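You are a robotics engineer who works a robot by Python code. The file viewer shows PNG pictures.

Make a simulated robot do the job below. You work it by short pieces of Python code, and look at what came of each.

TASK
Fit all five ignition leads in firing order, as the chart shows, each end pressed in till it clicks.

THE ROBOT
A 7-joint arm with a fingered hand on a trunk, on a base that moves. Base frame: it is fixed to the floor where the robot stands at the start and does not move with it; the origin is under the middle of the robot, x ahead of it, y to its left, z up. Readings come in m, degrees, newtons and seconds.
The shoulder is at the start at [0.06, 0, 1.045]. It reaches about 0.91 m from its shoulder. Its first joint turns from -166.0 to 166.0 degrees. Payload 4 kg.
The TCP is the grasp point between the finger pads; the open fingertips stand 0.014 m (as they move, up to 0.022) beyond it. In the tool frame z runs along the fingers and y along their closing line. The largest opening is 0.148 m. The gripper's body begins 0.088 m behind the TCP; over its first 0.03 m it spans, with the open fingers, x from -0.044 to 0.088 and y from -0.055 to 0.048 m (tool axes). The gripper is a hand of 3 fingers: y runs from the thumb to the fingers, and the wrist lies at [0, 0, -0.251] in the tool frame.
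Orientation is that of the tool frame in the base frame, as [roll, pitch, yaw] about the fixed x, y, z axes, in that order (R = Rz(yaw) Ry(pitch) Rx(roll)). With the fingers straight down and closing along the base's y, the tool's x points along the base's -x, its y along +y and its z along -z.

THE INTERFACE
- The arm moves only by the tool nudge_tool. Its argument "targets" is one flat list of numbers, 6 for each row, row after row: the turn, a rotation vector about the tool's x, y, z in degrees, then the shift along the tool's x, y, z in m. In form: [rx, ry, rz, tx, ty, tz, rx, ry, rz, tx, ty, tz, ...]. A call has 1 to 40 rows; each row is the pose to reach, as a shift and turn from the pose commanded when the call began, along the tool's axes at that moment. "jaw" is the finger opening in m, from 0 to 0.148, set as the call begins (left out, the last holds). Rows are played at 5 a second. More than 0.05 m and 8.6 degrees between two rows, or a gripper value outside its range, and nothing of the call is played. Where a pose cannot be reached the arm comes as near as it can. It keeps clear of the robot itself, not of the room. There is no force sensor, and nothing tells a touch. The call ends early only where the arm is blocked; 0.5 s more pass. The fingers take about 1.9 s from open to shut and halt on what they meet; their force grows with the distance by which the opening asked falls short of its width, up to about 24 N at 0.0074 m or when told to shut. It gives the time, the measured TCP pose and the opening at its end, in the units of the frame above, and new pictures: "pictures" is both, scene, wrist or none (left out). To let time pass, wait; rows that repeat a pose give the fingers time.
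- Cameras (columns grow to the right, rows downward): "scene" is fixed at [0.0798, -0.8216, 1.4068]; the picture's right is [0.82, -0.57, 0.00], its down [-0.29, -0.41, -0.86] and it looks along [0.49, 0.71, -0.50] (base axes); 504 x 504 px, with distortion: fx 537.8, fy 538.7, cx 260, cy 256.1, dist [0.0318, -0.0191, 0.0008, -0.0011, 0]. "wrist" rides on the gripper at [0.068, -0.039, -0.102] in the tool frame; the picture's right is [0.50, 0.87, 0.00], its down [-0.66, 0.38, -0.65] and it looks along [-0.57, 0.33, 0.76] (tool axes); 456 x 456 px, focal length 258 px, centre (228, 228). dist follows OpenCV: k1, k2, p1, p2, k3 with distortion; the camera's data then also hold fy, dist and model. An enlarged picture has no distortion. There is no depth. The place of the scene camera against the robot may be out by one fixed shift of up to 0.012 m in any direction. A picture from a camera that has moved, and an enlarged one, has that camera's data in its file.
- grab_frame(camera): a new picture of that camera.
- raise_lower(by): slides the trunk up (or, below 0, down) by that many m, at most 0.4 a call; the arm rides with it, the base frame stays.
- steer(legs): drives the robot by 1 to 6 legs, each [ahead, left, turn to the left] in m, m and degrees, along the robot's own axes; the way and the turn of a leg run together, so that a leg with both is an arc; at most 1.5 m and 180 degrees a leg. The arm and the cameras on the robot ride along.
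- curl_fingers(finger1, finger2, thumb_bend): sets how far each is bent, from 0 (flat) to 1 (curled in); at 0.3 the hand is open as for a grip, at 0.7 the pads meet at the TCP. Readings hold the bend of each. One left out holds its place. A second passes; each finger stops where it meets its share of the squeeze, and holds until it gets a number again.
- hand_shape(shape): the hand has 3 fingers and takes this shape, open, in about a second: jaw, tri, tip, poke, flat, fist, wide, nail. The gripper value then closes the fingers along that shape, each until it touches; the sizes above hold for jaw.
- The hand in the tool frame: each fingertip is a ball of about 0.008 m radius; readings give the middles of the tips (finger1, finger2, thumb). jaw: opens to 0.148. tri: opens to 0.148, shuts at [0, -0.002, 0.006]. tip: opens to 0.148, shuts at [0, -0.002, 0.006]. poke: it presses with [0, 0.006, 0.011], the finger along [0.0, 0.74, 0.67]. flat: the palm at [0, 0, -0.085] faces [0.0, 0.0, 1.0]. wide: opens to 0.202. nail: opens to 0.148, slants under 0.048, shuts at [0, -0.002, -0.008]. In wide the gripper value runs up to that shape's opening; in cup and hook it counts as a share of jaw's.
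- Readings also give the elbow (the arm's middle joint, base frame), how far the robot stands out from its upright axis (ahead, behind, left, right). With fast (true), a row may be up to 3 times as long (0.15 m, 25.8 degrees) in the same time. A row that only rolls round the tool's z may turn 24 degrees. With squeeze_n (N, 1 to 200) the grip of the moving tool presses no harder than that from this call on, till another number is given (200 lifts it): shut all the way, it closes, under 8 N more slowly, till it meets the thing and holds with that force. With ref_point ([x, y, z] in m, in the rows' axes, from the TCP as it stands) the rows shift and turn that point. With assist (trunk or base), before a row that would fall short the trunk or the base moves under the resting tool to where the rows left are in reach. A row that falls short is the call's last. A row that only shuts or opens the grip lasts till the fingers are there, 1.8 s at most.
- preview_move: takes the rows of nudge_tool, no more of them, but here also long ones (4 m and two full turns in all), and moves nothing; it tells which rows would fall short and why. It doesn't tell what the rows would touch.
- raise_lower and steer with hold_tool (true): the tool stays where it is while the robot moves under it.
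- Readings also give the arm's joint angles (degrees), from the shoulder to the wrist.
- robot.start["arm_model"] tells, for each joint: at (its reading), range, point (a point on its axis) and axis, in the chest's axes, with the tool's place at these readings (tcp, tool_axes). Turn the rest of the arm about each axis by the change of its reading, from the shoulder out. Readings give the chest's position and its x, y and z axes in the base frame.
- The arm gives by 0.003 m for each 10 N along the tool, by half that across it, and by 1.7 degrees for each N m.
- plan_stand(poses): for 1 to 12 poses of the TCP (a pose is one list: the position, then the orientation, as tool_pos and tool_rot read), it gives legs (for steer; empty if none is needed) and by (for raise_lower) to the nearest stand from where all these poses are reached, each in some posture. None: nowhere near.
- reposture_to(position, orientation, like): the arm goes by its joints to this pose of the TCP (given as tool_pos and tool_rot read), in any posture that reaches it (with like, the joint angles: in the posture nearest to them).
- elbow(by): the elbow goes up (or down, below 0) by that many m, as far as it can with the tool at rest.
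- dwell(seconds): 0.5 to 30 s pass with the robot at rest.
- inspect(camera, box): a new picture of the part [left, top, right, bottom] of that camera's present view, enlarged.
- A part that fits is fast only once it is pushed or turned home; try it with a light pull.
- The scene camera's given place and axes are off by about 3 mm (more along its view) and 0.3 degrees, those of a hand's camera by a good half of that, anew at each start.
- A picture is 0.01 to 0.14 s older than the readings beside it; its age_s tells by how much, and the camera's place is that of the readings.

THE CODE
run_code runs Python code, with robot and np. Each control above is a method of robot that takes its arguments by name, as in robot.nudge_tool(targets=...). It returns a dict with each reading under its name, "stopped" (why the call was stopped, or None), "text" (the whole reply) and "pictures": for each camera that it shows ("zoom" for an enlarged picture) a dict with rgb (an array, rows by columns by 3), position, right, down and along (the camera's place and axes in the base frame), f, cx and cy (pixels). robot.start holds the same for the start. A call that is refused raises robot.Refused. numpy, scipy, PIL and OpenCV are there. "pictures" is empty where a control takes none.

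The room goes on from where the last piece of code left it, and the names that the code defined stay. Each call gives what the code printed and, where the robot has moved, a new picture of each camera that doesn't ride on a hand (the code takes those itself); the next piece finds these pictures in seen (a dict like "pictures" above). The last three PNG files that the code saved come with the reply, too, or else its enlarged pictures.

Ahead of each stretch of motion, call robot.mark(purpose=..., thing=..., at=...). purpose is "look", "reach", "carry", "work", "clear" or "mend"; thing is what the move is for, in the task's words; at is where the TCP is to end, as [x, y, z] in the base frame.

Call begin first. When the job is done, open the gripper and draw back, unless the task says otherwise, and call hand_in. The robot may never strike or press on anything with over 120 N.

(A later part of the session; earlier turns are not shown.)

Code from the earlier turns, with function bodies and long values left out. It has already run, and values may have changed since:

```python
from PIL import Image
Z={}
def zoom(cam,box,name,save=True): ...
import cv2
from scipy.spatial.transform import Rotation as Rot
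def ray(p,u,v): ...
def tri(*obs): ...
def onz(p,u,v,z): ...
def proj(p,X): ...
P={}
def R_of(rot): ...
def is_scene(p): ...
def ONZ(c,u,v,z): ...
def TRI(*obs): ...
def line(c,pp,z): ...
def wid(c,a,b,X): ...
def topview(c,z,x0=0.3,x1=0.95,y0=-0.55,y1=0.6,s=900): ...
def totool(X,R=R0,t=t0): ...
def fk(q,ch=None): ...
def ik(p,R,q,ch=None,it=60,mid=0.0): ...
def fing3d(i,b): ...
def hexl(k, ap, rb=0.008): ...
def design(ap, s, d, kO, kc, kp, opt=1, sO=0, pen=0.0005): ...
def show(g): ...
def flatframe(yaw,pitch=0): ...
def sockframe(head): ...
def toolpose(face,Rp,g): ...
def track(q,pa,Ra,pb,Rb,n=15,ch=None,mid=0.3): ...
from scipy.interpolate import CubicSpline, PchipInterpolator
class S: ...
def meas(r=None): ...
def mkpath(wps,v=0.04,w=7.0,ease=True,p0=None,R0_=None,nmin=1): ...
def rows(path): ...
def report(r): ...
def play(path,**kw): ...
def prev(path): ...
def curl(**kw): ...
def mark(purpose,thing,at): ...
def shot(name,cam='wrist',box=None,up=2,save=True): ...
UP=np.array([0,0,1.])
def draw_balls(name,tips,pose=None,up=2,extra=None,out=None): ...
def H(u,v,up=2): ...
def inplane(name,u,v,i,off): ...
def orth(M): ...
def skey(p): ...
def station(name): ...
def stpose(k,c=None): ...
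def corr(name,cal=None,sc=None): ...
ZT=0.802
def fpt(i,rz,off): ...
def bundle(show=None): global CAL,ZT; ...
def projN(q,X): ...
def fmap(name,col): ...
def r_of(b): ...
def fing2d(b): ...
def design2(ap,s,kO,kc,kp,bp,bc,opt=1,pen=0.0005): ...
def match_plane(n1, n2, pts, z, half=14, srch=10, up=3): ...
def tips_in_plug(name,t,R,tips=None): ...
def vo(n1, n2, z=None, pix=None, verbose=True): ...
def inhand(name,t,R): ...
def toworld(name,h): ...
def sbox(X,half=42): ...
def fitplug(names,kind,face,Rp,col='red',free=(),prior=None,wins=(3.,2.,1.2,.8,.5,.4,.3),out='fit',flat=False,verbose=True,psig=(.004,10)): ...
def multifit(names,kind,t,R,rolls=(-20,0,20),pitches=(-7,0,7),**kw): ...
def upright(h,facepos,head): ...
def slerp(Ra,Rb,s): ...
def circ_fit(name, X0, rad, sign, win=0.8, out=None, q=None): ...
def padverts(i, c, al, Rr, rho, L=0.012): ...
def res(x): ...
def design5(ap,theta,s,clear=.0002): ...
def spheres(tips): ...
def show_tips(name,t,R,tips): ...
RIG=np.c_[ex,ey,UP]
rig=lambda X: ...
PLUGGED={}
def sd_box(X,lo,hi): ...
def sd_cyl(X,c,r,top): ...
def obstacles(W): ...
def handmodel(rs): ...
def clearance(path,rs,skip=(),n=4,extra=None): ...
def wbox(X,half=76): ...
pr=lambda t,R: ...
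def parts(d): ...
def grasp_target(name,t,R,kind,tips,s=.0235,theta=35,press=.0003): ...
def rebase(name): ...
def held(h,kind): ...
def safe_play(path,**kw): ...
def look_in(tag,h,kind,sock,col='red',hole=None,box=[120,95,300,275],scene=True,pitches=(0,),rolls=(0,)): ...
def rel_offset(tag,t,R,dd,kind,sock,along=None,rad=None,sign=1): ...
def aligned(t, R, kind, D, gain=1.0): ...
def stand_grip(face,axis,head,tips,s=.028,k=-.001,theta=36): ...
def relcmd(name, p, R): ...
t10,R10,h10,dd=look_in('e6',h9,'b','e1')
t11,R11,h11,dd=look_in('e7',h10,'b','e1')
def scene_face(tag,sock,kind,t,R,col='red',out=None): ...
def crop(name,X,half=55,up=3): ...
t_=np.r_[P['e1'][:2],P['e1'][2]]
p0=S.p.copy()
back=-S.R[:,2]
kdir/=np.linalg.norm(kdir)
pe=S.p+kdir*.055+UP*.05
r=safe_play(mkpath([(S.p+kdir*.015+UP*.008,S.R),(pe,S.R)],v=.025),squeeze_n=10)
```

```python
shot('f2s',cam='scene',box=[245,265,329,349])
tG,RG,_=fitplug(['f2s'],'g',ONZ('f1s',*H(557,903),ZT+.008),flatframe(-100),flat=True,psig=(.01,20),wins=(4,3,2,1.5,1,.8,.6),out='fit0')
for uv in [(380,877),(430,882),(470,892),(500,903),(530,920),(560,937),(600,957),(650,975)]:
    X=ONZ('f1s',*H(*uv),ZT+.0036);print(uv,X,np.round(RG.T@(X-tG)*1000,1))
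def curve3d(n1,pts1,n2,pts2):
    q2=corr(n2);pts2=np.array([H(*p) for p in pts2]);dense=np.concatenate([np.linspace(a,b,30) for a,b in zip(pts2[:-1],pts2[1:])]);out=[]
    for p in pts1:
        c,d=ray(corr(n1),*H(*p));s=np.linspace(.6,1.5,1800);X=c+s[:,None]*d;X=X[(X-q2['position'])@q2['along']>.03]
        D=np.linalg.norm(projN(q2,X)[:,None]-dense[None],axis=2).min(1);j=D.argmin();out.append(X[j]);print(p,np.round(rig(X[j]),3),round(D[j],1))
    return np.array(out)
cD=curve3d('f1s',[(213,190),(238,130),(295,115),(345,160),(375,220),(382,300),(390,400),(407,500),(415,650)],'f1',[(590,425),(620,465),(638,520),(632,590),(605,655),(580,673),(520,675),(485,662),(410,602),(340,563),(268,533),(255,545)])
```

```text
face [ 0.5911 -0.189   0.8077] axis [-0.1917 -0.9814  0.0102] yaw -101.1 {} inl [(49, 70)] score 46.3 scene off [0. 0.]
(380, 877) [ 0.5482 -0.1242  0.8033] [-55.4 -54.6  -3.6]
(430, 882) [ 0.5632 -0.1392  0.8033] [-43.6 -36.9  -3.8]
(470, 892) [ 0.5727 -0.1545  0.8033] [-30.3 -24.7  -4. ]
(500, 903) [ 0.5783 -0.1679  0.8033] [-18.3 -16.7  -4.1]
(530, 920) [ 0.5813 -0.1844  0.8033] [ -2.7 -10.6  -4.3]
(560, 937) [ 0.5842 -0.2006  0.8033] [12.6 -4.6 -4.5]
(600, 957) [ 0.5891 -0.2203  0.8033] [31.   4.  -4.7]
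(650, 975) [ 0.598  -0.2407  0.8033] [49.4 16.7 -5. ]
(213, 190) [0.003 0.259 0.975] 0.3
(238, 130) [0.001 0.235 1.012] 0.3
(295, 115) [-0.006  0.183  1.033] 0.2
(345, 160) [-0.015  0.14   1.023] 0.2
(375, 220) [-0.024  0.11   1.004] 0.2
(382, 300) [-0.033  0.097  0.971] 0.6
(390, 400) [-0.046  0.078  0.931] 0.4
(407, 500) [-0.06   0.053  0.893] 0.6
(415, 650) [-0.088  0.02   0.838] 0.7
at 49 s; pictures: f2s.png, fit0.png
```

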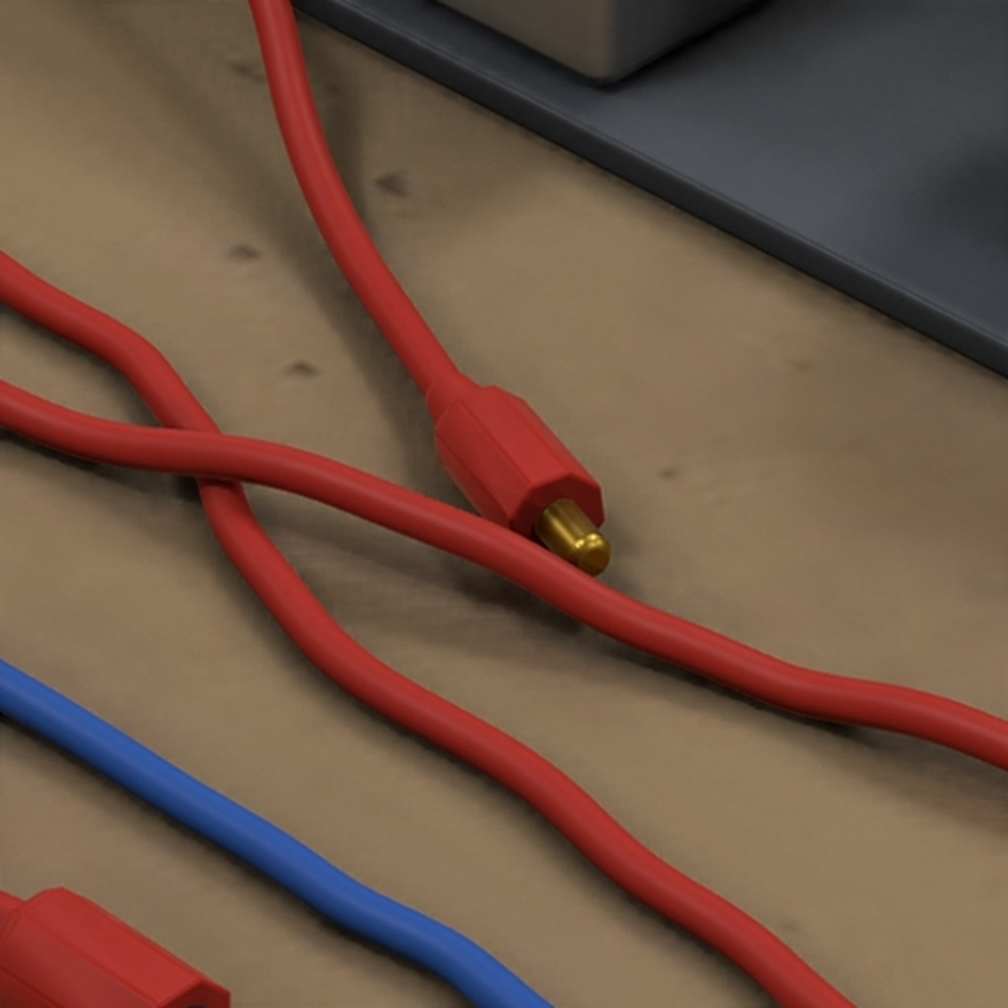

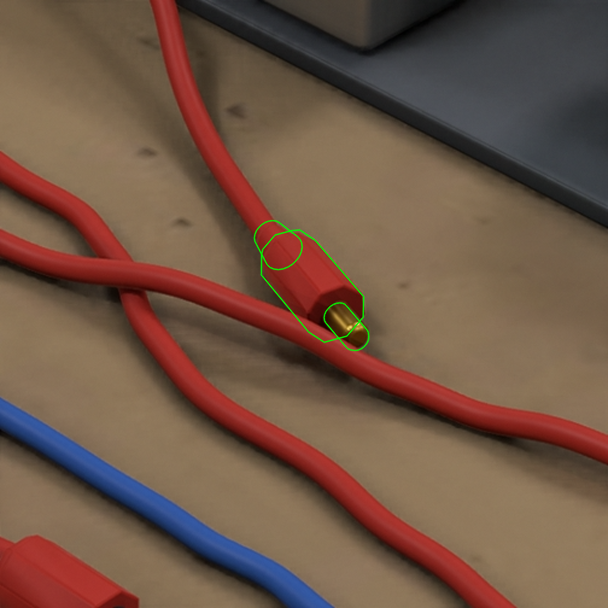

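```python
CABLES={'D':np.r_[[P['e1']+.04*UP],cD,[tG-RG[:,0]*.1+.008*UP]]}
_obst=obstacles
def obstacles(W):
    o=_obst(W)
    for k,c in CABLES.items():
        d=np.concatenate([np.linspace(a,b,6) for a,b in zip(c[:-1],c[1:])]);o['cable '+k]=np.linalg.norm(W[:,None]-d[None],axis=2).min(1)-.0036
    return o
tips=S.last['fingertips'];print(tips)
RSO=[.0252,.0252,.0122]
pg,Rg=grasp_target(None,tG,RG,'g',tips,s=.0255,theta=42,press=.002)
pre=pg+.03*UP
q=np.array(S.last['joint angles']);chn=np.array(S.last['chest position'])
rebase('f1')
path=mkpath([(np.array([.55,.14,.95]),slerp(S.R,Rg,.3)),(np.array([.55,-.08,.90]),slerp(S.R,Rg,.85)),(pre,Rg)],v=.04,w=7)
clearance(path,RSO,n=5);prev(path)
sols=[]
for seed in ([0,45,0,95,-60,60,-40],[-20,45,-25,95,-50,40,-40],[20,45,25,95,-70,70,-50]):
    qq,e=ik(pre,Rg,seed,chn);print(np.round(qq),e);sols.append(qq)
    jp=[fk(q+(qq-q)*s,chn)[:2] for s in np.linspace(0,1,20)];clearance(jp,RSO,n=4)
print(np.round([x[0] for x in jp],3)[::3])
```

```text
[[0.0211, 0.0132, 0.0059], [-0.0213, 0.0124, 0.0053], [0.0, -0.0102, 0.0059]]
clearance [('cover', np.float64(21.0), 'palm', 18), ('cable D', np.float64(23.0), 'wrist', 18), ('block', np.float64(27.1), 'f2.2', 18), ('bench', np.float64(28.1), 'f1.0', 18), ('plate', np.float64(43.5), 'f2.1', 18)]
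19 rows: would fall short: row 5, 6, 7, 8, 9, 10, 11, 12, 13, 14, 15, 16, 17, 18, 19 (row 5: joint 5, 7 at its end (1 is at the shoulder); short by 0.021 m and 7.0 degrees; another posture of the arm reaches the last pose; with assist the robot looks for a place from which the rows are in reach)
fingertips at the last pose, as now bent (base frame): [[0.576, -0.159, 0.84], [0.617, -0.168, 0.84], [0.594, -0.178, 0.857]]
[ -0.  57.   2.  74. -52.  73. -51.] 4.285938952969947e-06
clearance [('cable D', np.float64(-31.7), 'wrist', 12), ('cover', np.float64(-21.9), 'f2.2', 16), ('lead e1', np.float64(-8.1), 'f2.0', 3), ('block', np.float64(0.5), 'f2.2', 17)]
[-11.  58. -16.  74. -36.  66. -58.] 2.970218784151814e-07
clearance [('cable D', np.float64(-37.0), 'wrist', 10), ('cover', np.float64(-7.9), 'f2.2', 17), ('lead e1', np.float64(-3.9), 'f2.0', 3), ('d2', np.float64(8.6), 'f3.0', 16)]
[ 12.  59.  23.  74. -66.  82. -45.] 4.295368269350855e-06
clearance [('cover', np.float64(-40.6), 'f2.1', 15), ('cable D', np.float64(-29.6), 'wrist', 13), ('block', np.float64(-14.2), 'f2.1', 16), ('plug e1', np.float64(-11.3), 'f2.0', 3)]
[[ 0.613  0.245  0.969]
 [ 0.688  0.255  0.939]
 [ 0.752  0.217  0.929]
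 [ 0.791  0.13   0.923]
 [ 0.784  0.013  0.908]
 [ 0.725 -0.096  0.881]
 [ 0.629 -0.159  0.856]]
at 49 s; pictures: scene
```

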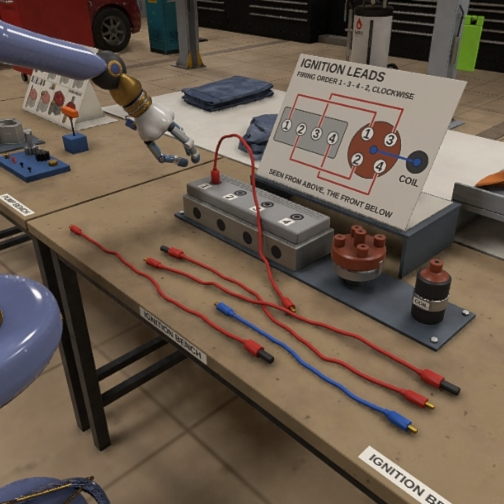

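```python
def minclear(path,rs,skip=()):
    C,N=handmodel(rs);W=np.concatenate([C[:,:3]@R.T+p for p,R in path]);rad=np.tile(C[:,3],len(path))
    return min((d-rad).min() for k,d in obstacles(W).items() if k not in skip)
def jpath(qs,ch,n=40):
    qs=np.array(qs);u=np.r_[0,np.cumsum(np.abs(np.diff(qs,axis=0)).max(1))];Q=PchipInterpolator(u,qs)(np.linspace(0,u[-1],n))
    return [fk(x,ch)[:2] for x in Q],Q
def resample(poses,v=.04,w=7):
    # blend the model's small offset out, then cut into rows
    return mkpath(poses[1:],v=v,w=w)
pf,Rf,_,_=fk(q,chn);print(pf-S.p)
qend=ik(pre,Rg,[-11,58,-16,74,-36,66,-58],chn)[0]
cands=[]
for q1 in (-70,-55,-40):
  for q2 in (30,40,50):
    for q3 in (-60,-45,-30):
      for q4 in (115,125,135):
        qv=np.array([q1,q2,q3,q4,-110,0,-125.])
        p_,R_,pts_,_=fk(qv,chn)
        if not(.36<p_[0]<.56 and .87<p_[2]<1.02): continue
        ps_,Q=jpath([q,qv,qend],chn,24);c=minclear(ps_,RSO)
        L=sum(np.linalg.norm(a[0]-b[0]) for a,b in zip(ps_[:-1],ps_[1:]));cands.append((c,L,qv,p_))
cands.sort(key=lambda c:c[1]-3*min(c[0],.02))
for c in cands[:8]: print(round(c[0],3),round(c[1],3),c[2],c[3])
```

```text
[-0.0003  0.0007 -0.0005]
0.021 0.528 [ -70.   30.  -45.  125. -110.    0. -125.] [0.5271 0.194  0.8911]
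0.021 0.544 [ -70.   30.  -60.  135. -110.    0. -125.] [0.5025 0.0319 0.8907]
0.021 0.668 [ -55.   30.  -60.  135. -110.    0. -125.] [ 0.4955 -0.0838  0.8907]
0.02 0.824 [ -40.   30.  -60.  125. -110.    0. -125.] [ 0.5426 -0.1907  0.9458]
0.017 0.829 [ -40.   40.  -60.  125. -110.    0. -125.] [ 0.5264 -0.2043  0.9044]
-0.006 0.785 [ -70.   30.  -30.  115. -110.    0. -125.] [0.4969 0.3656 0.9077]
0.021 0.865 [ -40.   30.  -60.  135. -110.    0. -125.] [ 0.4588 -0.1938  0.8907]
at 49 s; pictures: none, as the robot has not moved
```

```python
def from_joints(qs,ch,pend=None,Rend=None,n=30):
    ps_,Q=jpath(qs,ch,n);d0=S.p-ps_[0][0];r0=Rot.from_matrix(S.R@ps_[0][1].T).as_rotvec()
    return [(p+d0*(1-s),Rot.from_rotvec(r0*(1-s)).as_matrix()@R) for (p,R),s in zip(ps_,np.linspace(0,1,n))]
good=[]
for qv in ([-70,30,-60,135,-110,0,-125],[-65,30,-55,130,-110,0,-125],[-70,28,-60,130,-100,0,-125],[-65,28,-60,132,-120,0,-135],[-70,25,-55,128,-90,0,-100]):
    ps_=from_joints([q,qv,qend],chn);path=mkpath(ps_[1:],v=.04,w=7);print(qv,np.round(fk(qv,chn)[0],3));clearance(path,RSO);r=robot.preview_move(targets=rows(path));print(len(path),r['text'].split('\n')[0]);good.append(path)
```

```text
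[-70, 30, -60, 135, -110, 0, -125] [0.502 0.032 0.891]
clearance [('cover', np.float64(21.0), 'palm', 37), ('cable D', np.float64(23.0), 'wrist', 37), ('block', np.float64(27.1), 'f2.2', 37), ('bench', np.float64(28.1), 'f1.0', 37)]
38 would fall short: row 28 (row 28: joint 5, 7 at its end (1 is at the shoulder); short by 0.006 m and 205.0 degrees; another posture of the arm reaches the last pose; with assist the robot looks for a place from which the rows are in reach)
[-65, 30, -55, 130, -110, 0, -125] [0.534 0.05  0.898]
clearance [('cover', np.float64(21.0), 'palm', 37), ('cable D', np.float64(23.0), 'wrist', 37), ('block', np.float64(27.1), 'f2.2', 37), ('bench', np.float64(28.1), 'f1.0', 37)]
38 would fall short: row 28 (row 28: joint 5, 7 at its end (1 is at the shoulder); short by 0.006 m and 202.0 degrees; another posture of the arm reaches the last pose; with assist the robot looks for a place from which the rows are in reach)
[-70, 28, -60, 130, -100, 0, -125] [0.541 0.058 0.924]
clearance [('cover', np.float64(21.0), 'palm', 37), ('cable D', np.float64(23.0), 'wrist', 37), ('block', np.float64(27.1), 'f2.2', 37), ('bench', np.float64(28.1), 'f1.0', 37)]
38 would fall short: row 28 (row 28: joint 5, 7 at its end (1 is at the shoulder); short by 0.008 m and 194.0 degrees; another posture of the arm reaches the last pose; with assist the robot looks for a place from which the rows are in reach)
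[-65, 28, -60, 132, -120, 0, -135] [0.529 0.008 0.913]
clearance [('cover', np.float64(21.0), 'palm', 37), ('cable D', np.float64(23.0), 'wrist', 37), ('block', np.float64(27.1), 'f2.2', 37), ('bench', np.float64(28.1), 'f1.0', 37)]
38 would fall short: row 28 (row 28: joint 5, 7 at its end (1 is at the shoulder); short by 0.004 m and 214.0 degrees; another posture of the arm reaches the last pose; with assist the robot looks for a place from which the rows are in reach)
[-70, 25, -55, 128, -90, 0, -100] [0.546 0.112 0.932]
clearance [('cover', np.float64(21.0), 'palm', 39), ('block', np.float64(22.8), 'f2.2', 37), ('cable D', np.float64(23.0), 'wrist', 39), ('bench', np.float64(28.1), 'f1.0', 39)]
40 would fall short: row 28, 29, 30, 31, 32, 33, 34, 35, 36, 37, 38, 39, 40 (row 28: joint 5, 7 at its end (1 is at the shoulder); short by 0.01 m and 180.0 degrees; another posture of the arm reaches the last pose; with assist the robot looks for a place from which the rows are in reach)
at 49 s; pictures: scene
```

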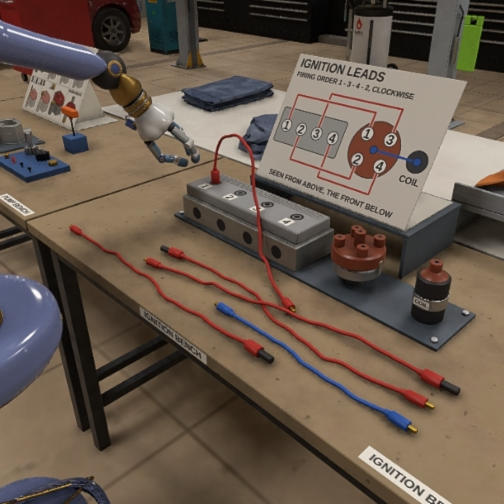

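```python
for qv in ([-60,32,-58,130,-85,25,-105],[-55,32,-55,128,-75,30,-95],[-58,30,-60,132,-75,32,-95],[-50,30,-50,130,-65,40,-85],[-50,34,-55,128,-60,40,-80]):
    qv=np.array(qv,float);jp=[fk(q+(qv-q)*s,chn)[:2] for s in np.linspace(0,1,20)]
    print(qv,np.round(jp[-1][0],3),'max x',round(max(x[0][0] for x in jp[4:]),3),'min z',round(min(x[0][2] for x in jp),3),'rot left',round(np.degrees(Rot.from_matrix(Rg@jp[-1][1].T).magnitude())));clearance(jp,RSO)
```

```text
[ -60.   32.  -58.  130.  -85.   25. -105.] [ 0.527 -0.108  0.962] max x 0.646 min z 0.962 rot left 105
clearance [('cable D', np.float64(6.6), 'f1.0', 11), ('lead e1', np.float64(18.2), 'f1.0', 4), ('plug e1', np.float64(34.8), 'f3.0', 4), ('cover', np.float64(47.4), 'f3.0', 3)]
[-55.  32. -55. 128. -75.  30. -95.] [ 0.512 -0.138  0.963] max x 0.659 min z 0.963 rot left 83
clearance [('cable D', np.float64(-4.8), 'f1.0', 10), ('lead e1', np.float64(15.7), 'f1.0', 3), ('plug e1', np.float64(30.2), 'f3.0', 4), ('cover', np.float64(47.8), 'f3.0', 2)]
[-58.  30. -60. 132. -75.  32. -95.] [ 0.478 -0.164  0.974] max x 0.655 min z 0.969 rot left 80
clearance [('cable D', np.float64(-0.5), 'f1.0', 9), ('lead e1', np.float64(19.4), 'f1.0', 3), ('plug e1', np.float64(35.8), 'f3.0', 4), ('cover', np.float64(49.9), 'f3.0', 1)]
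[-50.  30. -50. 130. -65.  40. -85.] [ 0.451 -0.168  0.953] max x 0.664 min z 0.953 rot left 62
clearance [('cable D', np.float64(-6.4), 'f1.0', 9), ('lead e1', np.float64(13.9), 'f1.0', 3), ('plug e1', np.float64(27.3), 'f3.0', 4), ('cover', np.float64(47.6), 'f3.0', 2)]
[-50.  34. -55. 128. -60.  40. -80.] [ 0.442 -0.198  0.963] max x 0.673 min z 0.963 rot left 50
clearance [('cable D', np.float64(-10.6), 'f1.0', 8), ('lead e1', np.float64(15.0), 'f1.0', 3), ('plug e1', np.float64(28.3), 'f3.0', 4), ('cover', np.float64(48.5), 'f3.0', 1)]
at 49 s; pictures: none, as the robot has not moved
```

```python
mark('reach','distributor end of lead 1',pg)
path=mkpath([(np.array([.50,.13,.955]),S.R)],v=.04);clearance(path,RSO)
r=safe_play(path)
q=np.array(r['joint angles']);chn=np.array(r['chest position'])
C=[]
for s in (.6,.75,.9,1.):
  for pv in ([.5,-.1,.92],[.53,-.13,.9],[.47,-.1,.93],[.55,-.15,.89],[.5,-.15,.9]):
    Rv=slerp(S.R,Rg,s)
    for seed in ([-50,34,-55,128,-60,40,-80],[-30,40,-35,110,-50,50,-70],[-10,45,-15,100,-50,60,-60]):
        qv,e=ik(np.array(pv),Rv,seed,chn)
        if e>1e-3 or qv[5]<15: continue
        jp=[fk(q+(qv-q)*u,chn)[:2] for u in np.linspace(0,1,16)]
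        L=sum(np.linalg.norm(a[0]-b[0]) for a,b in zip(jp[:-1],jp[1:]))+np.linalg.norm(pre-pv);C.append((minclear(jp,RSO),L,s,pv,qv))
C.sort(key=lambda c:c[1]-4*min(c[0],.04))
for c in C[:8]: print(round(c[0],3),round(c[1],3),c[2],c[3],np.round(c[4]))
```

```text
clearance [('lead e1', np.float64(48.5), 'f1.0', 0), ('cable D', np.float64(52.4), 'f1.0', 0), ('plug e1', np.float64(54.7), 'f1.0', 0), ('cover', np.float64(55.5), 'f3.0', 0)]
t 50.4 stopped None tcp [0.5004 0.132  0.9537] err mm [ 0.4  2.  -1.3] rot err [-0.15  0.16  0.08] q [-94.1, 29.8, -77.2, 127.4, -156.1, -16.6, -160.8] bend [0.61, 0.61, 0.68] chest z 1.0454
0.041 0.573 0.6 [0.5, -0.15, 0.9] [-19.  30. -32. 107. -11.  43. -42.]
0.043 0.578 0.6 [0.47, -0.1, 0.93] [-11.  20. -13. 113. -25.  50. -25.]
0.045 0.588 0.6 [0.5, -0.15, 0.9] [-28.  34. -44. 107.   0.  42. -51.]
0.031 0.556 0.6 [0.5, -0.15, 0.9] [ -4.  27. -14. 107. -24.  45. -31.]
0.037 0.581 0.6 [0.5, -0.1, 0.92] [-26.  28. -33. 107. -11.  48. -36.]
0.049 0.597 0.6 [0.47, -0.1, 0.93] [-29.  23. -35. 113. -14.  47. -34.]
0.031 0.56 0.6 [0.5, -0.1, 0.92] [-10.  25. -13. 107. -24.  50. -26.]
0.046 0.599 0.6 [0.5, -0.1, 0.92] [-36.  32. -47. 107.  -0.  47. -46.]
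at 50 s; pictures: scene
```

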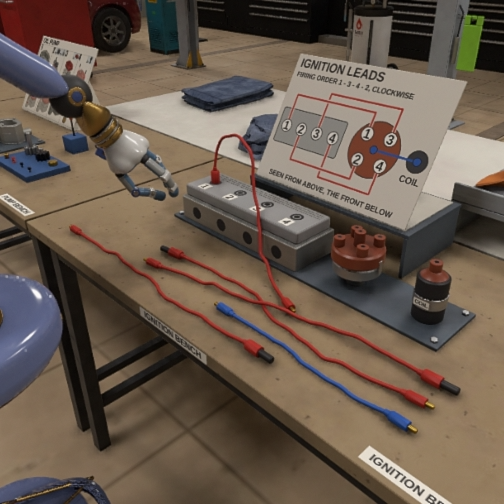

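```python
def repost(p,R,like):
    r=robot.reposture_to(position=[float(x) for x in p],orientation=[float(x) for x in Rot.from_matrix(R).as_euler('xyz',degrees=True)],like=[float(x) for x in like])
    S.last=r;S.p,S.R=np.array(p,float),R;report(r);return r
c=C[0]
r=repost(c[3],slerp(S.R,Rg,c[2]),c[4])
path=mkpath([(pre+np.array([-.015,0,.012]),slerp(S.R,Rg,.85)),(pre,Rg)],v=.03,w=7.5);clearance(path,RSO)
r=safe_play(path)
r=curl(finger1=0.624,finger2=0.624)
shot('g1');shot('g1z',box=wbox(tG-.008*RG[:,0],60),save=False)
pr=lambda t,R:[((t+R@[-.002,0,0])[2]-ZT-.0081)/.0003,R[2,0]/np.radians(3)]
t1,R1,_=multifit(['g1z','f2s'],'g',tG,RG,rolls=(-22,-11,0,11),pitches=(0,),prior=pr,psig=(.006,10))
print('roll',np.degrees(np.arcsin(R1[2,1])))
show_tips('g1z',t1,flatframe(np.degrees(np.arctan2(R1[1,0],R1[0,0]))),r['fingertips'])
```

```text
t 53.5 stopped None tcp [ 0.4994 -0.1492  0.8991] err mm [-0.6  0.8 -0.9] rot err [-0.34  0.19 -0.3 ] q [-19.3, 30.6, -32.5, 107.3, -11.0, 42.9, -41.3] bend [0.61, 0.61, 0.68] chest z 1.0455
clearance [('cover', np.float64(21.0), 'palm', 8), ('cable D', np.float64(23.0), 'wrist', 8), ('block', np.float64(27.1), 'f2.2', 8), ('bench', np.float64(28.1), 'f1.0', 8)]
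t 55.6 stopped None tcp [ 0.5937 -0.1678  0.8517] err mm [-1.6 -0.  -0.5] rot err [ 0.   -0.    0.05] q [-17.3, 59.6, -27.4, 74.0, -26.3, 63.0, -63.8] bend [0.61, 0.61, 0.68] chest z 1.0455
t 56.4 stopped None tcp [ 0.5936 -0.168   0.8519] err mm [-1.7 -0.2 -0.3] rot err [-0.02 -0.1   0.05] q [-17.3, 59.5, -27.5, 74.2, -26.4, 62.8, -63.7] bend [0.62, 0.62, 0.68] chest z 1.0455
tips [[0.0202, 0.0107, 0.0058], [-0.0204, 0.0123, 0.0059], [0.0, -0.0102, 0.0059]] opening 0.014
alts [(126, [6.9, -2.6, -1.5]), (126, [6.7, -2.6, -1.5]), (126, [6.8, -2.6, -1.5]), (126, [-38.1, -1.9, -2.4])]
face [ 0.5878 -0.1911  0.8088] axis [-0.2141 -0.9761  0.0381] yaw -102.4 {} inl [(82, 102), (39, 47)] score 106.1 scene off [ 0.9 -1.1]
roll 6.3086203444710955
pad centres in plug frame mm [[-26.6, -19.8, 30.0], [-27.9, 23.2, 29.6], [-10.4, 1.6, 48.4]]
at 56 s; pictures: scene, g1.png, fit.png
```

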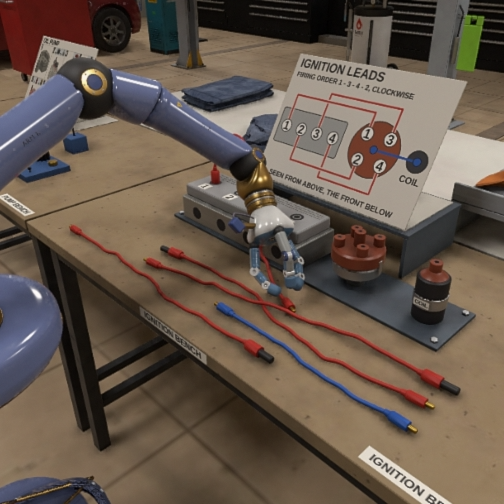

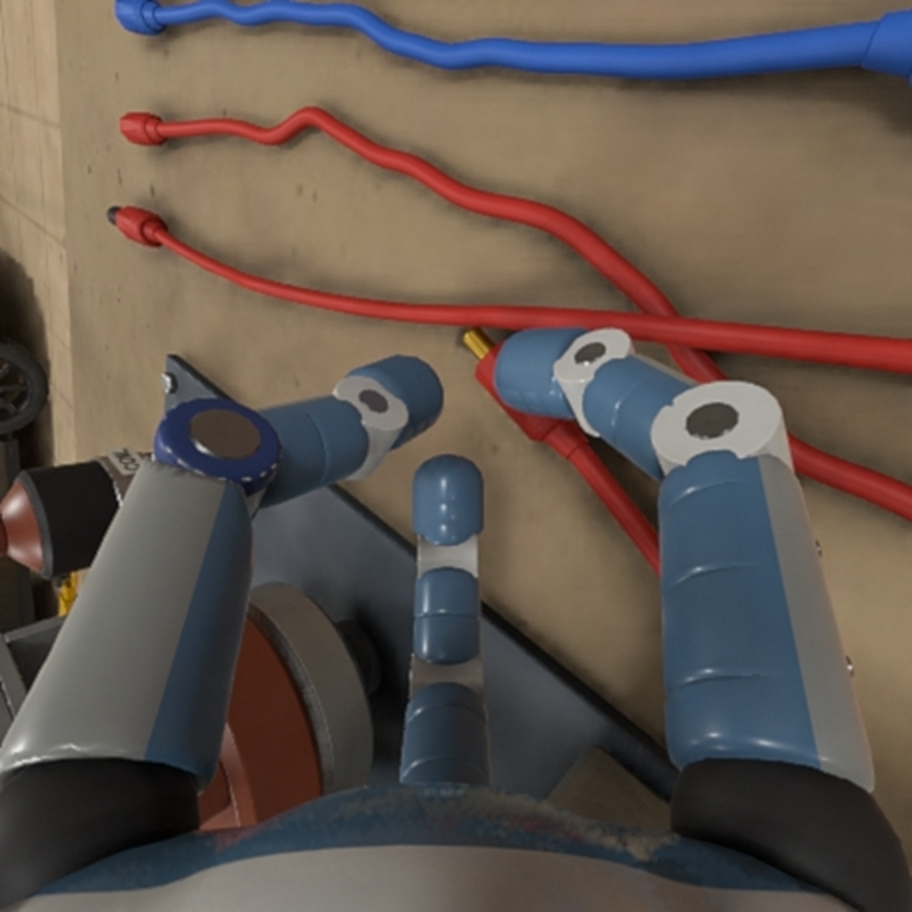

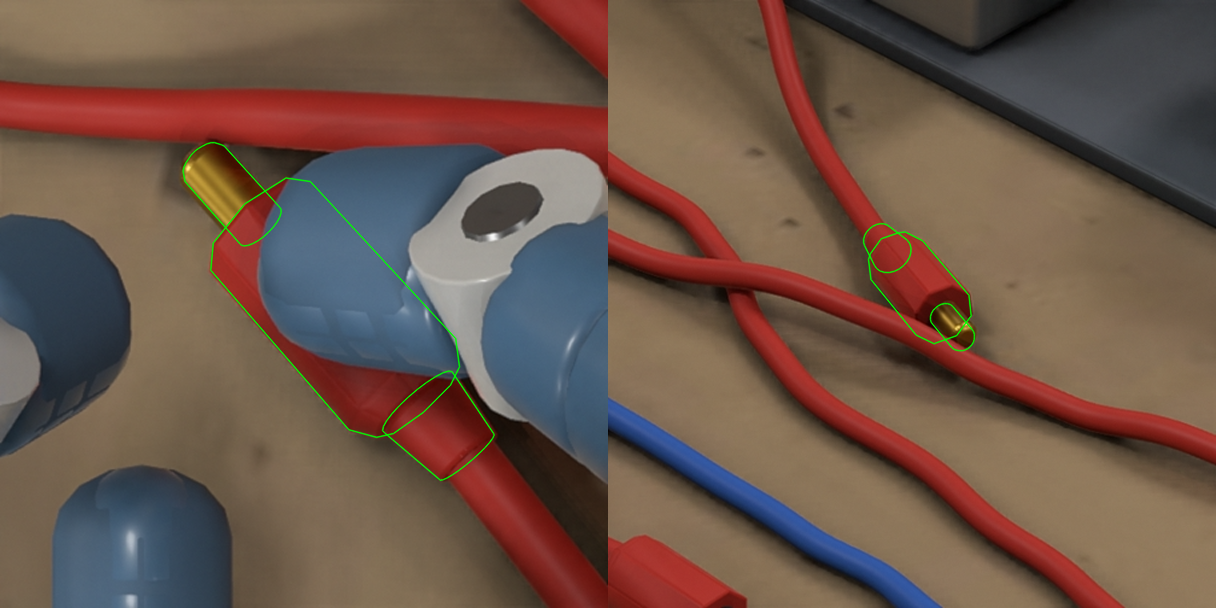

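```python
tips=S.last['fingertips']
pg,Rg=grasp_target(None,t1,R1,'g',tips,s=.0265,theta=42,press=.002)
pc,Rc=relcmd('g1z',pg,Rg)
r=safe_play(mkpath([(pc+.008*UP,Rc)],v=.012,w=4))
shot('g2',save=False);shot('g2z',box=wbox(t1-.008*R1[:,0],60),save=False)
t2,R2,_=multifit(['g2z'],'g',t1,R1,rolls=(-15,0,15),pitches=(-4,0,4),prior=pr,psig=(.004,10))
print('roll',np.degrees(np.arcsin(R2[2,1])))
show_tips('g2z',t2,flatframe(np.degrees(np.arctan2(R2[1,0],R2[0,0]))),r['fingertips'])
Image.fromarray(Z['g2z']['rgb']).resize((912,912),Image.LANCZOS).save('g2z.png')
```

```text
t 57.6 stopped None tcp [ 0.5935 -0.1689  0.8312] err mm [ 0.  -0.7  1.5] rot err [ 0.13 -0.19  0.22] q [-16.6, 62.4, -27.0, 72.7, -25.7, 62.7, -62.1] bend [0.62, 0.62, 0.68] chest z 1.0455
alts [(89, [-1.9, 1.0, -1.3]), (89, [-1.8, 0.8, -1.4]), (88, [-1.9, 0.8, -1.4]), (88, [-1.8, 0.9, -1.3]), (88, [-2.0, 0.9, -1.4])]
face [ 0.5884 -0.1921  0.8087] axis [-0.2337 -0.9722  0.017 ] yaw -103.5 {} inl [(103, 111)] score 89.3 scene off [0. 0.]
roll 4.445160391597676
pad centres in plug frame mm [[-25.7, -21.6, 9.1], [-26.9, 21.4, 8.7], [-9.4, -0.1, 27.5]]
at 58 s; pictures: scene, fit.png, g2z.png
```

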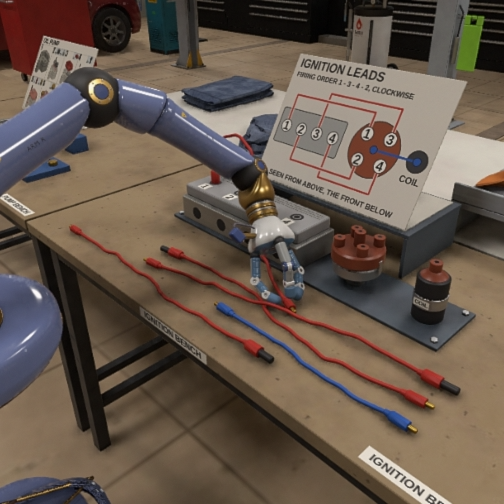

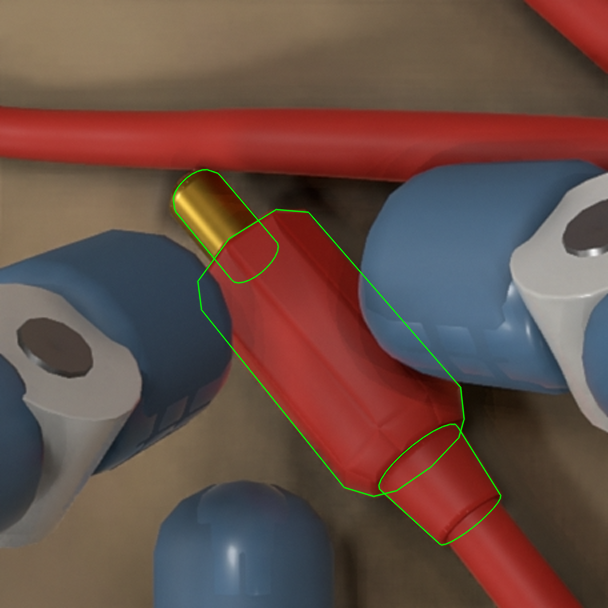

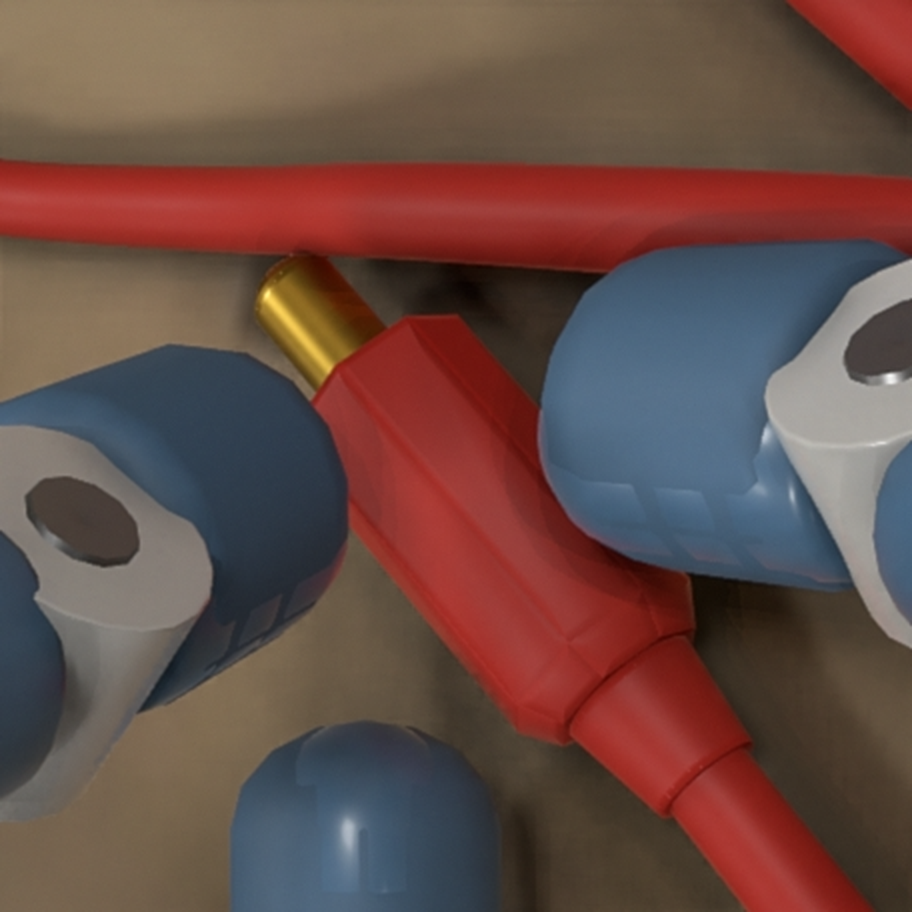

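```python
r=safe_play(mkpath([(S.p-.0098*UP,S.R)],v=.005),squeeze_n=200)
shot('g3z',box=[140,130,292,282],save=False)
t3,R3,_=fitplug(['g3z'],'g',t2,R2,prior=pr,out=None);show_tips('g3z',t3,R3,r['fingertips']);h3=inhand('g3z',t3,R3)
r=curl(finger1=0.8,finger2=0.8)
mark('carry','distributor end of lead 1 to tower 1',P['d1']+.02*UP)
r=safe_play(mkpath([(S.p+np.array([.003,.0,.04]),S.R)],v=0.016));print(r['fingertips'])
shot('g4z',box=[140,130,292,282],save=False);shot('g4s',cam='scene',box=sbox(S.p),save=False)
t4,R4,_=multifit(['g4z','g4s'],'g',*toworld('g4z',h3),rolls=(0,20),pitches=(-8,0,8));show_tips('g4z',t4,R4,r['fingertips']);h4=inhand('g4z',t4,R4)
print(h3[0],h3[1][:,0],h4[0],h4[1][:,0])
```

```text
t 58.7 stopped None tcp [ 0.5924 -0.1686  0.8212] err mm [-1.1 -0.4  1.3] rot err [ 0.15 -0.09  0.22] q [-16.6, 63.4, -26.8, 72.3, -25.6, 62.3, -61.5] bend [0.62, 0.62, 0.68] chest z 1.0456
face [ 0.5881 -0.192   0.8078] axis [-0.2376 -0.9713 -0.0142] yaw -103.7 {} inl [(110, 113)] score 101.8 scene off [0. 0.]
pad centres in plug frame mm [[-26.5, -22.2, -0.2], [-27.3, 19.7, -0.3], [-10.6, -0.6, 18.4]]
t 59.8 stopped None tcp [ 0.5924 -0.1684  0.8215] err mm [-1.1 -0.2  1.6] rot err [ 0.01 -0.26  0.22] q [-16.7, 63.4, -26.9, 72.4, -25.7, 62.2, -61.4] bend [0.68, 0.67, 0.7] chest z 1.0456
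tips [[0.0136, 0.0048, 0.0039], [-0.0129, 0.0055, 0.0047], [-0.0006, -0.0096, 0.0067]] opening 0.0049
t 61.4 stopped None tcp [ 0.5967 -0.1676  0.8601] err mm [0.2 0.6 0.2] rot err [ 0.22 -0.21  0.22] q [-16.6, 59.5, -27.0, 72.3, -26.1, 65.1, -63.9] bend [0.69, 0.67, 0.69] chest z 1.0455
[[0.0124, 0.0047, 0.0022], [-0.0138, 0.0046, 0.0042], [-0.0001, -0.0101, 0.0069]]
alts [(124, [0.1, 14.3, -3.1]), (124, [0.1, 14.3, -3.2]), (102, [1.3, 9.7, -6.2]), (102, [2.0, 8.9, -6.9]), (62, [4.6, -8.0, -13.7])]
face [ 0.5908 -0.1904  0.8458] axis [-0.2799 -0.9235 -0.2624] yaw -106.9 {} inl [(68, 76), (65, 71)] score 124.1 scene off [1. 0.]
pad centres in plug frame mm [[-26.3, -13.8, 0.7], [-26.8, 12.4, -1.2], [-14.1, 0.0, 16.1]]
[-0.0004 -0.0059  0.027 ] [ 0.026  -0.6595  0.7512] [ 0.0009 -0.0047  0.0278] [ 0.0785 -0.451   0.8891]
at 61 s; pictures: scene, fit.png
```

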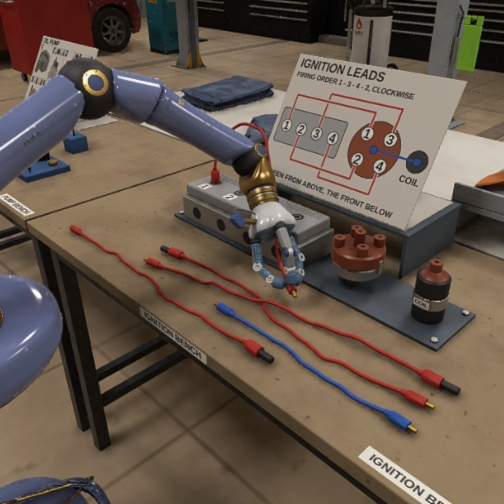

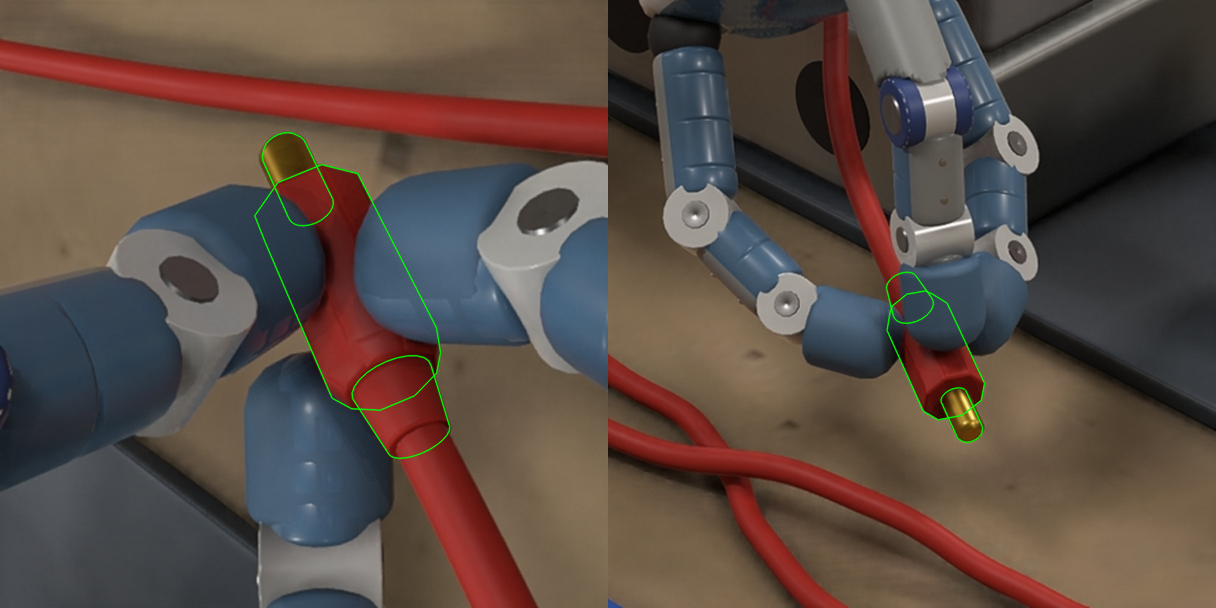

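```python
from scipy.optimize import minimize
def rod(pa,da,pb,db,L,Lg,X0=None,N=30,it=3000):
    # rig frame; ends clamped (d = direction leaving the plug; None = free to turn)
    h=L/N
    if X0 is None: X0=np.linspace(pa,pb,N+1)+np.sin(np.linspace(0,np.pi,N+1))[:,None]*np.array([0,0,.15])
    def f(x):
        X=np.r_[[pa],x.reshape(-1,3)*.01,[pb]];E_=np.diff(X,axis=0);l=np.linalg.norm(E_,axis=1);T=E_/l[:,None]
        gT=np.zeros_like(T);k=Lg**3/h;e=k*(1-(T[:-1]*T[1:]).sum(1)).sum();gT[:-1]-=k*T[1:];gT[1:]-=k*T[:-1]
        if da is not None: e+=2*k*(1-T[0]@da);gT[0]-=2*k*da
        if db is not None: e+=2*k*(1+T[-1]@db);gT[-1]+=2*k*db
        ks=2000.;e+=.5*ks*((l-h)**2).sum();gE=(gT-(gT*T).sum(1)[:,None]*T)/l[:,None]+ks*(l-h)[:,None]*T
        G=np.zeros_like(X);G[1:]+=gE;G[:-1]-=gE;e+=h*X[:,2].sum();G[:,2]+=h
        def sd(Y): return np.minimum.reduce([Y[:,2]-.8,sd_box(Y,[-.054,-.052,0],[.054,.32,.896]),sd_cyl(Y,rig(P['dc']),.053,.9),sd_box(Y,[.085,-.215,0],[.3,.29,.886]),(.125+(Y[:,2]-.885)*.35-Y[:,0])*.94])-.0036
        d=np.minimum(sd(X),0);e+=50*(d*d).sum();m=d<0
        if m.any(): G[m]+=100*d[m,None]*np.stack([(sd(X[m]+1e-5*np.eye(3)[i])-sd(X[m]))/1e-5 for i in range(3)],1)
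        return e*1e3,G[1:-1].ravel()*10
    s=minimize(f,X0[1:-1].ravel()*100,jac=True,method='L-BFGS-B',options=dict(maxiter=it,maxfun=it*2,ftol=1e-14,gtol=1e-6))
    return np.r_[[pa],s.x.reshape(-1,3)*.01,[pb]],s.fun
pa=rig(P['e1']+.0405*UP);pb=rig(tG-RG[:,0]*.0405);obs=rig(cD)
poly=np.r_[[pa],obs,[pb]];print('length',np.linalg.norm(np.diff(poly,axis=0),axis=1).sum())
def resamp(poly,N=30):
    s=np.r_[0,np.cumsum(np.linalg.norm(np.diff(poly,axis=0),axis=1))];return np.stack([np.interp(np.linspace(0,s[-1],N+1),s,poly[:,i]) for i in range(3)],1)
for Lg in (.08,.1,.12,.15,.2):
    X,e=rod(pa,UP,pb,-RG[:,0]@RIG,.605,Lg,resamp(poly));Xd=resamp(X,300)
    print(Lg,round(X[:,2].max(),3),np.round(np.linalg.norm(obs[:,None]-Xd[None],axis=2).min(1)*1000))
```

```text
length 0.5530031251022131
0.08 0.975 [ 15.  52.  99. 131. 105.  72.  34.  17.  18.]
0.1 1.006 [  6.  33.  74. 100.  88.  62.  31.  19.  20.]
0.12 1.041 [ 1. 10. 25. 30. 28. 23. 15. 20. 21.]
0.15 1.051 [ 2. 10. 24. 28. 26. 26. 19.  9.  3.]
0.2 1.058 [ 3.  9. 25. 35. 35. 43. 42. 30. 26.]
at 61 s; pictures: none, as the robot has not moved
```

```python
for L in (.56,.575):
  for Lg in (.11,.12,.135,.15):
    X,e=rod(pa,UP,pb,-RG[:,0]@RIG,L,Lg,resamp(poly));Xd=resamp(X,300)
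    print(L,Lg,round(X[:,2].max(),3),np.round(np.linalg.norm(obs[:,None]-Xd[None],axis=2).min(1)*1000))
def both(a,b,L,Lg,bias):
    A=rig(P[a]+.0405*UP);B=rig(P[b]+.0405*UP);X0=np.linspace(A,B,31)+np.sin(np.linspace(0,np.pi,31))[:,None]*np.array([bias,0,.12])
    X,e=rod(A,UP,B,UP,L,Lg,X0);print(a,b,Lg,bias,round(e,2),np.round(X[3:-1:4],3).tolist());return X
for Lg in (.115,.135):
    for a,b in (('e1','d1'),('e2','d2'),('e3','d3'),('e4','d4')):
        both(a,b,.565,Lg,-.04)
```

```text
0.56 0.11 1.025 [ 2.  6. 17. 21. 23. 19. 14.  9.  7.]
0.56 0.12 1.028 [ 3.  3. 10. 13. 16. 13. 11. 10.  6.]
0.56 0.135 1.03 [ 3.  2.  5.  8. 12.  9.  9. 10.  5.]
0.56 0.15 1.033 [ 3.  2.  1.  3.  5.  8. 10.  3.  5.]
0.575 0.11 1.029 [ 1.  8. 22. 28. 29. 24. 16. 12. 11.]
0.575 0.12 1.033 [ 2.  3. 12. 16. 17. 15. 11. 13. 11.]
0.575 0.135 1.035 [ 3.  1.  7.  8. 11. 10.  9. 13.  9.]
0.575 0.15 1.039 [ 2.  3. 12. 17. 18. 22. 21. 11.  8.]
e1 d1 0.115 -0.04 620.19 [[-0.017, 0.249, 0.986], [-0.063, 0.196, 1.009], [-0.099, 0.13, 1.002], [-0.109, 0.057, 0.997], [-0.09, -0.015, 1.008], [-0.046, -0.075, 1.02], [0.007, -0.121, 1.0]]
e2 d2 0.115 -0.04 626.38 [[-0.025, 0.171, 0.985], [-0.092, 0.147, 1.003], [-0.15, 0.102, 0.99], [-0.178, 0.033, 0.984], [-0.163, -0.038, 0.997], [-0.114, -0.091, 1.014], [-0.051, -0.125, 0.999]]
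e3 d3 0.115 -0.04 628.8 [[-0.025, 0.081, 0.985], [-0.091, 0.053, 1.0], [-0.143, 0.002, 0.986], [-0.16, -0.07, 0.979], [-0.131, -0.136, 0.993], [-0.07, -0.174, 1.012], [0.001, -0.187, 0.998]]
e4 d4 0.115 -0.04 635.73 [[-0.026, 0.007, 0.983], [-0.099, 0.013, 0.993], [-0.166, -0.01, 0.972], [-0.203, -0.073, 0.962], [-0.186, -0.141, 0.981], [-0.127, -0.179, 1.006], [-0.055, -0.189, 0.997]]
e1 d1 0.135 -0.04 632.56 [[0.001, 0.254, 0.992], [0.004, 0.209, 1.05], [0.008, 0.142, 1.084], [0.013, 0.068, 1.097], [0.018, -0.006, 1.09], [0.023, -0.075, 1.061], [0.026, -0.123, 1.005]]
e2 d2 0.135 -0.04 642.79 [[-0.001, 0.173, 0.993], [-0.003, 0.149, 1.063], [-0.007, 0.097, 1.116], [-0.013, 0.027, 1.139], [-0.019, -0.046, 1.124], [-0.024, -0.102, 1.076], [-0.027, -0.13, 1.007]]
e3 d3 0.135 -0.04 647.55 [[-0.0, 0.087, 0.993], [0.002, 0.072, 1.066], [0.006, 0.026, 1.124], [0.013, -0.043, 1.149], [0.02, -0.115, 1.132], [0.025, -0.166, 1.078], [0.027, -0.187, 1.007]]
e4 d4 0.135 -0.04 662.03 [[-0.006, 0.006, 0.992], [-0.029, 0.012, 1.063], [-0.063, -0.011, 1.124], [-0.086, -0.074, 1.154], [-0.082, -0.144, 1.134], [-0.058, -0.184, 1.077], [-0.034, -0.191, 1.006]]
at 61 s; pictures: none, as the robot has not moved
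```

```python
CABLES={}
hG=h4;RSH=[.0155,.0155,.012]
rebase('g4z')
HEAD=-8
p1,R1=upright(hG,P['d1']+UP*(.0133+.012),HEAD)
pseat,_=upright(hG,P['d1'],HEAD);clearance([(pseat,R1)],RSH,skip=('d1',))
path=mkpath([(np.array([.645,-.185,.955]),slerp(S.R,R1,.4)),(p1+np.array([-.025,0,.025]),slerp(S.R,R1,.88)),(p1,R1)],v=.025,w=6)
clearance(path,RSH,extra=held(hG,'g'));prev(path+[(pseat-.006*UP,R1)]);print(np.round(ik(pseat,R1,S.last['joint angles'])[0]))
```

```text
clearance [('dc', np.float64(10.4), 'f3.0', 0), ('d2', np.float64(15.4), 'f3.0', 0), ('cap', np.float64(21.1), 'f3.0', 0), ('d3', np.float64(29.1), 'f2.0', 0)]
clearance [('d1', np.float64(12.0), 'held', 18), ('dc', np.float64(21.8), 'held', 17), ('cap', np.float64(28.2), 'held', 18), ('cover', np.float64(28.8), 'palm', 0)]
20 rows: every row is in reach
fingertips at the last pose, as now bent (base frame): [[0.771, -0.147, 0.928], [0.772, -0.173, 0.929], [0.758, -0.16, 0.918]]
[  7.  53. -15.  55.  20.  47. -25.]
at 61 s; pictures: scene
```

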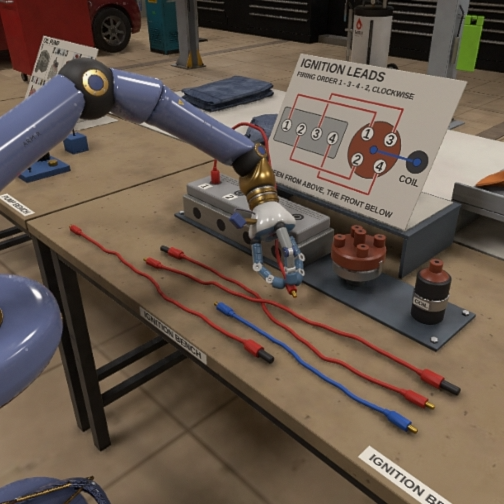

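```python
r=safe_play(path);print(r['fingertips'])
shot('h1')
t5,R5,h5,dd=look_in('h1',hG,'g','d1',box=[140,115,292,267],pitches=(-8,0,8))
show_tips('h1z',t5,R5,r['fingertips'])
```

```text
t 65.7 stopped None tcp [ 0.7642 -0.1593  0.9615] err mm [-0.8 -1.5 -0.9] rot err [-0.4   0.19 -0.11] q [6.5, 52.2, -15.7, 52.4, 18.6, 50.2, -23.7] bend [0.69, 0.68, 0.68] chest z 1.0455
[[0.0123, 0.005, 0.0029], [-0.0138, 0.0046, 0.0042], [-0.0001, -0.0098, 0.0059]]
alts [(119, [0.7, 0.7, 2.2]), (118, [0.6, 0.7, 2.2]), (117, [-3.6, 0.7, 2.0])]
face [ 0.7735 -0.1611  0.9357] axis [ 0.0058 -0.044  -0.999 ] yaw -82.5 {} inl [(62, 70), (72, 75)] score 122.0 scene off [ 1.3 -0.6]
in hand [ 0.2 -4.3 28. ] [ 0.0411 -0.4434  0.8954] slid [-0.1  0.7 -0.5] | tip-socket mm [ 0.1 -2.8 12.1] face-socket [ 0.  -2.2 25.4] tilt deg [ 0.3 -2.5]
pad centres in plug frame mm [[-26.2, -13.6, 0.7], [-26.3, 12.7, -1.2], [-15.3, 0.1, 16.5]]
at 66 s; pictures: scene, h1.png, fit.png
```

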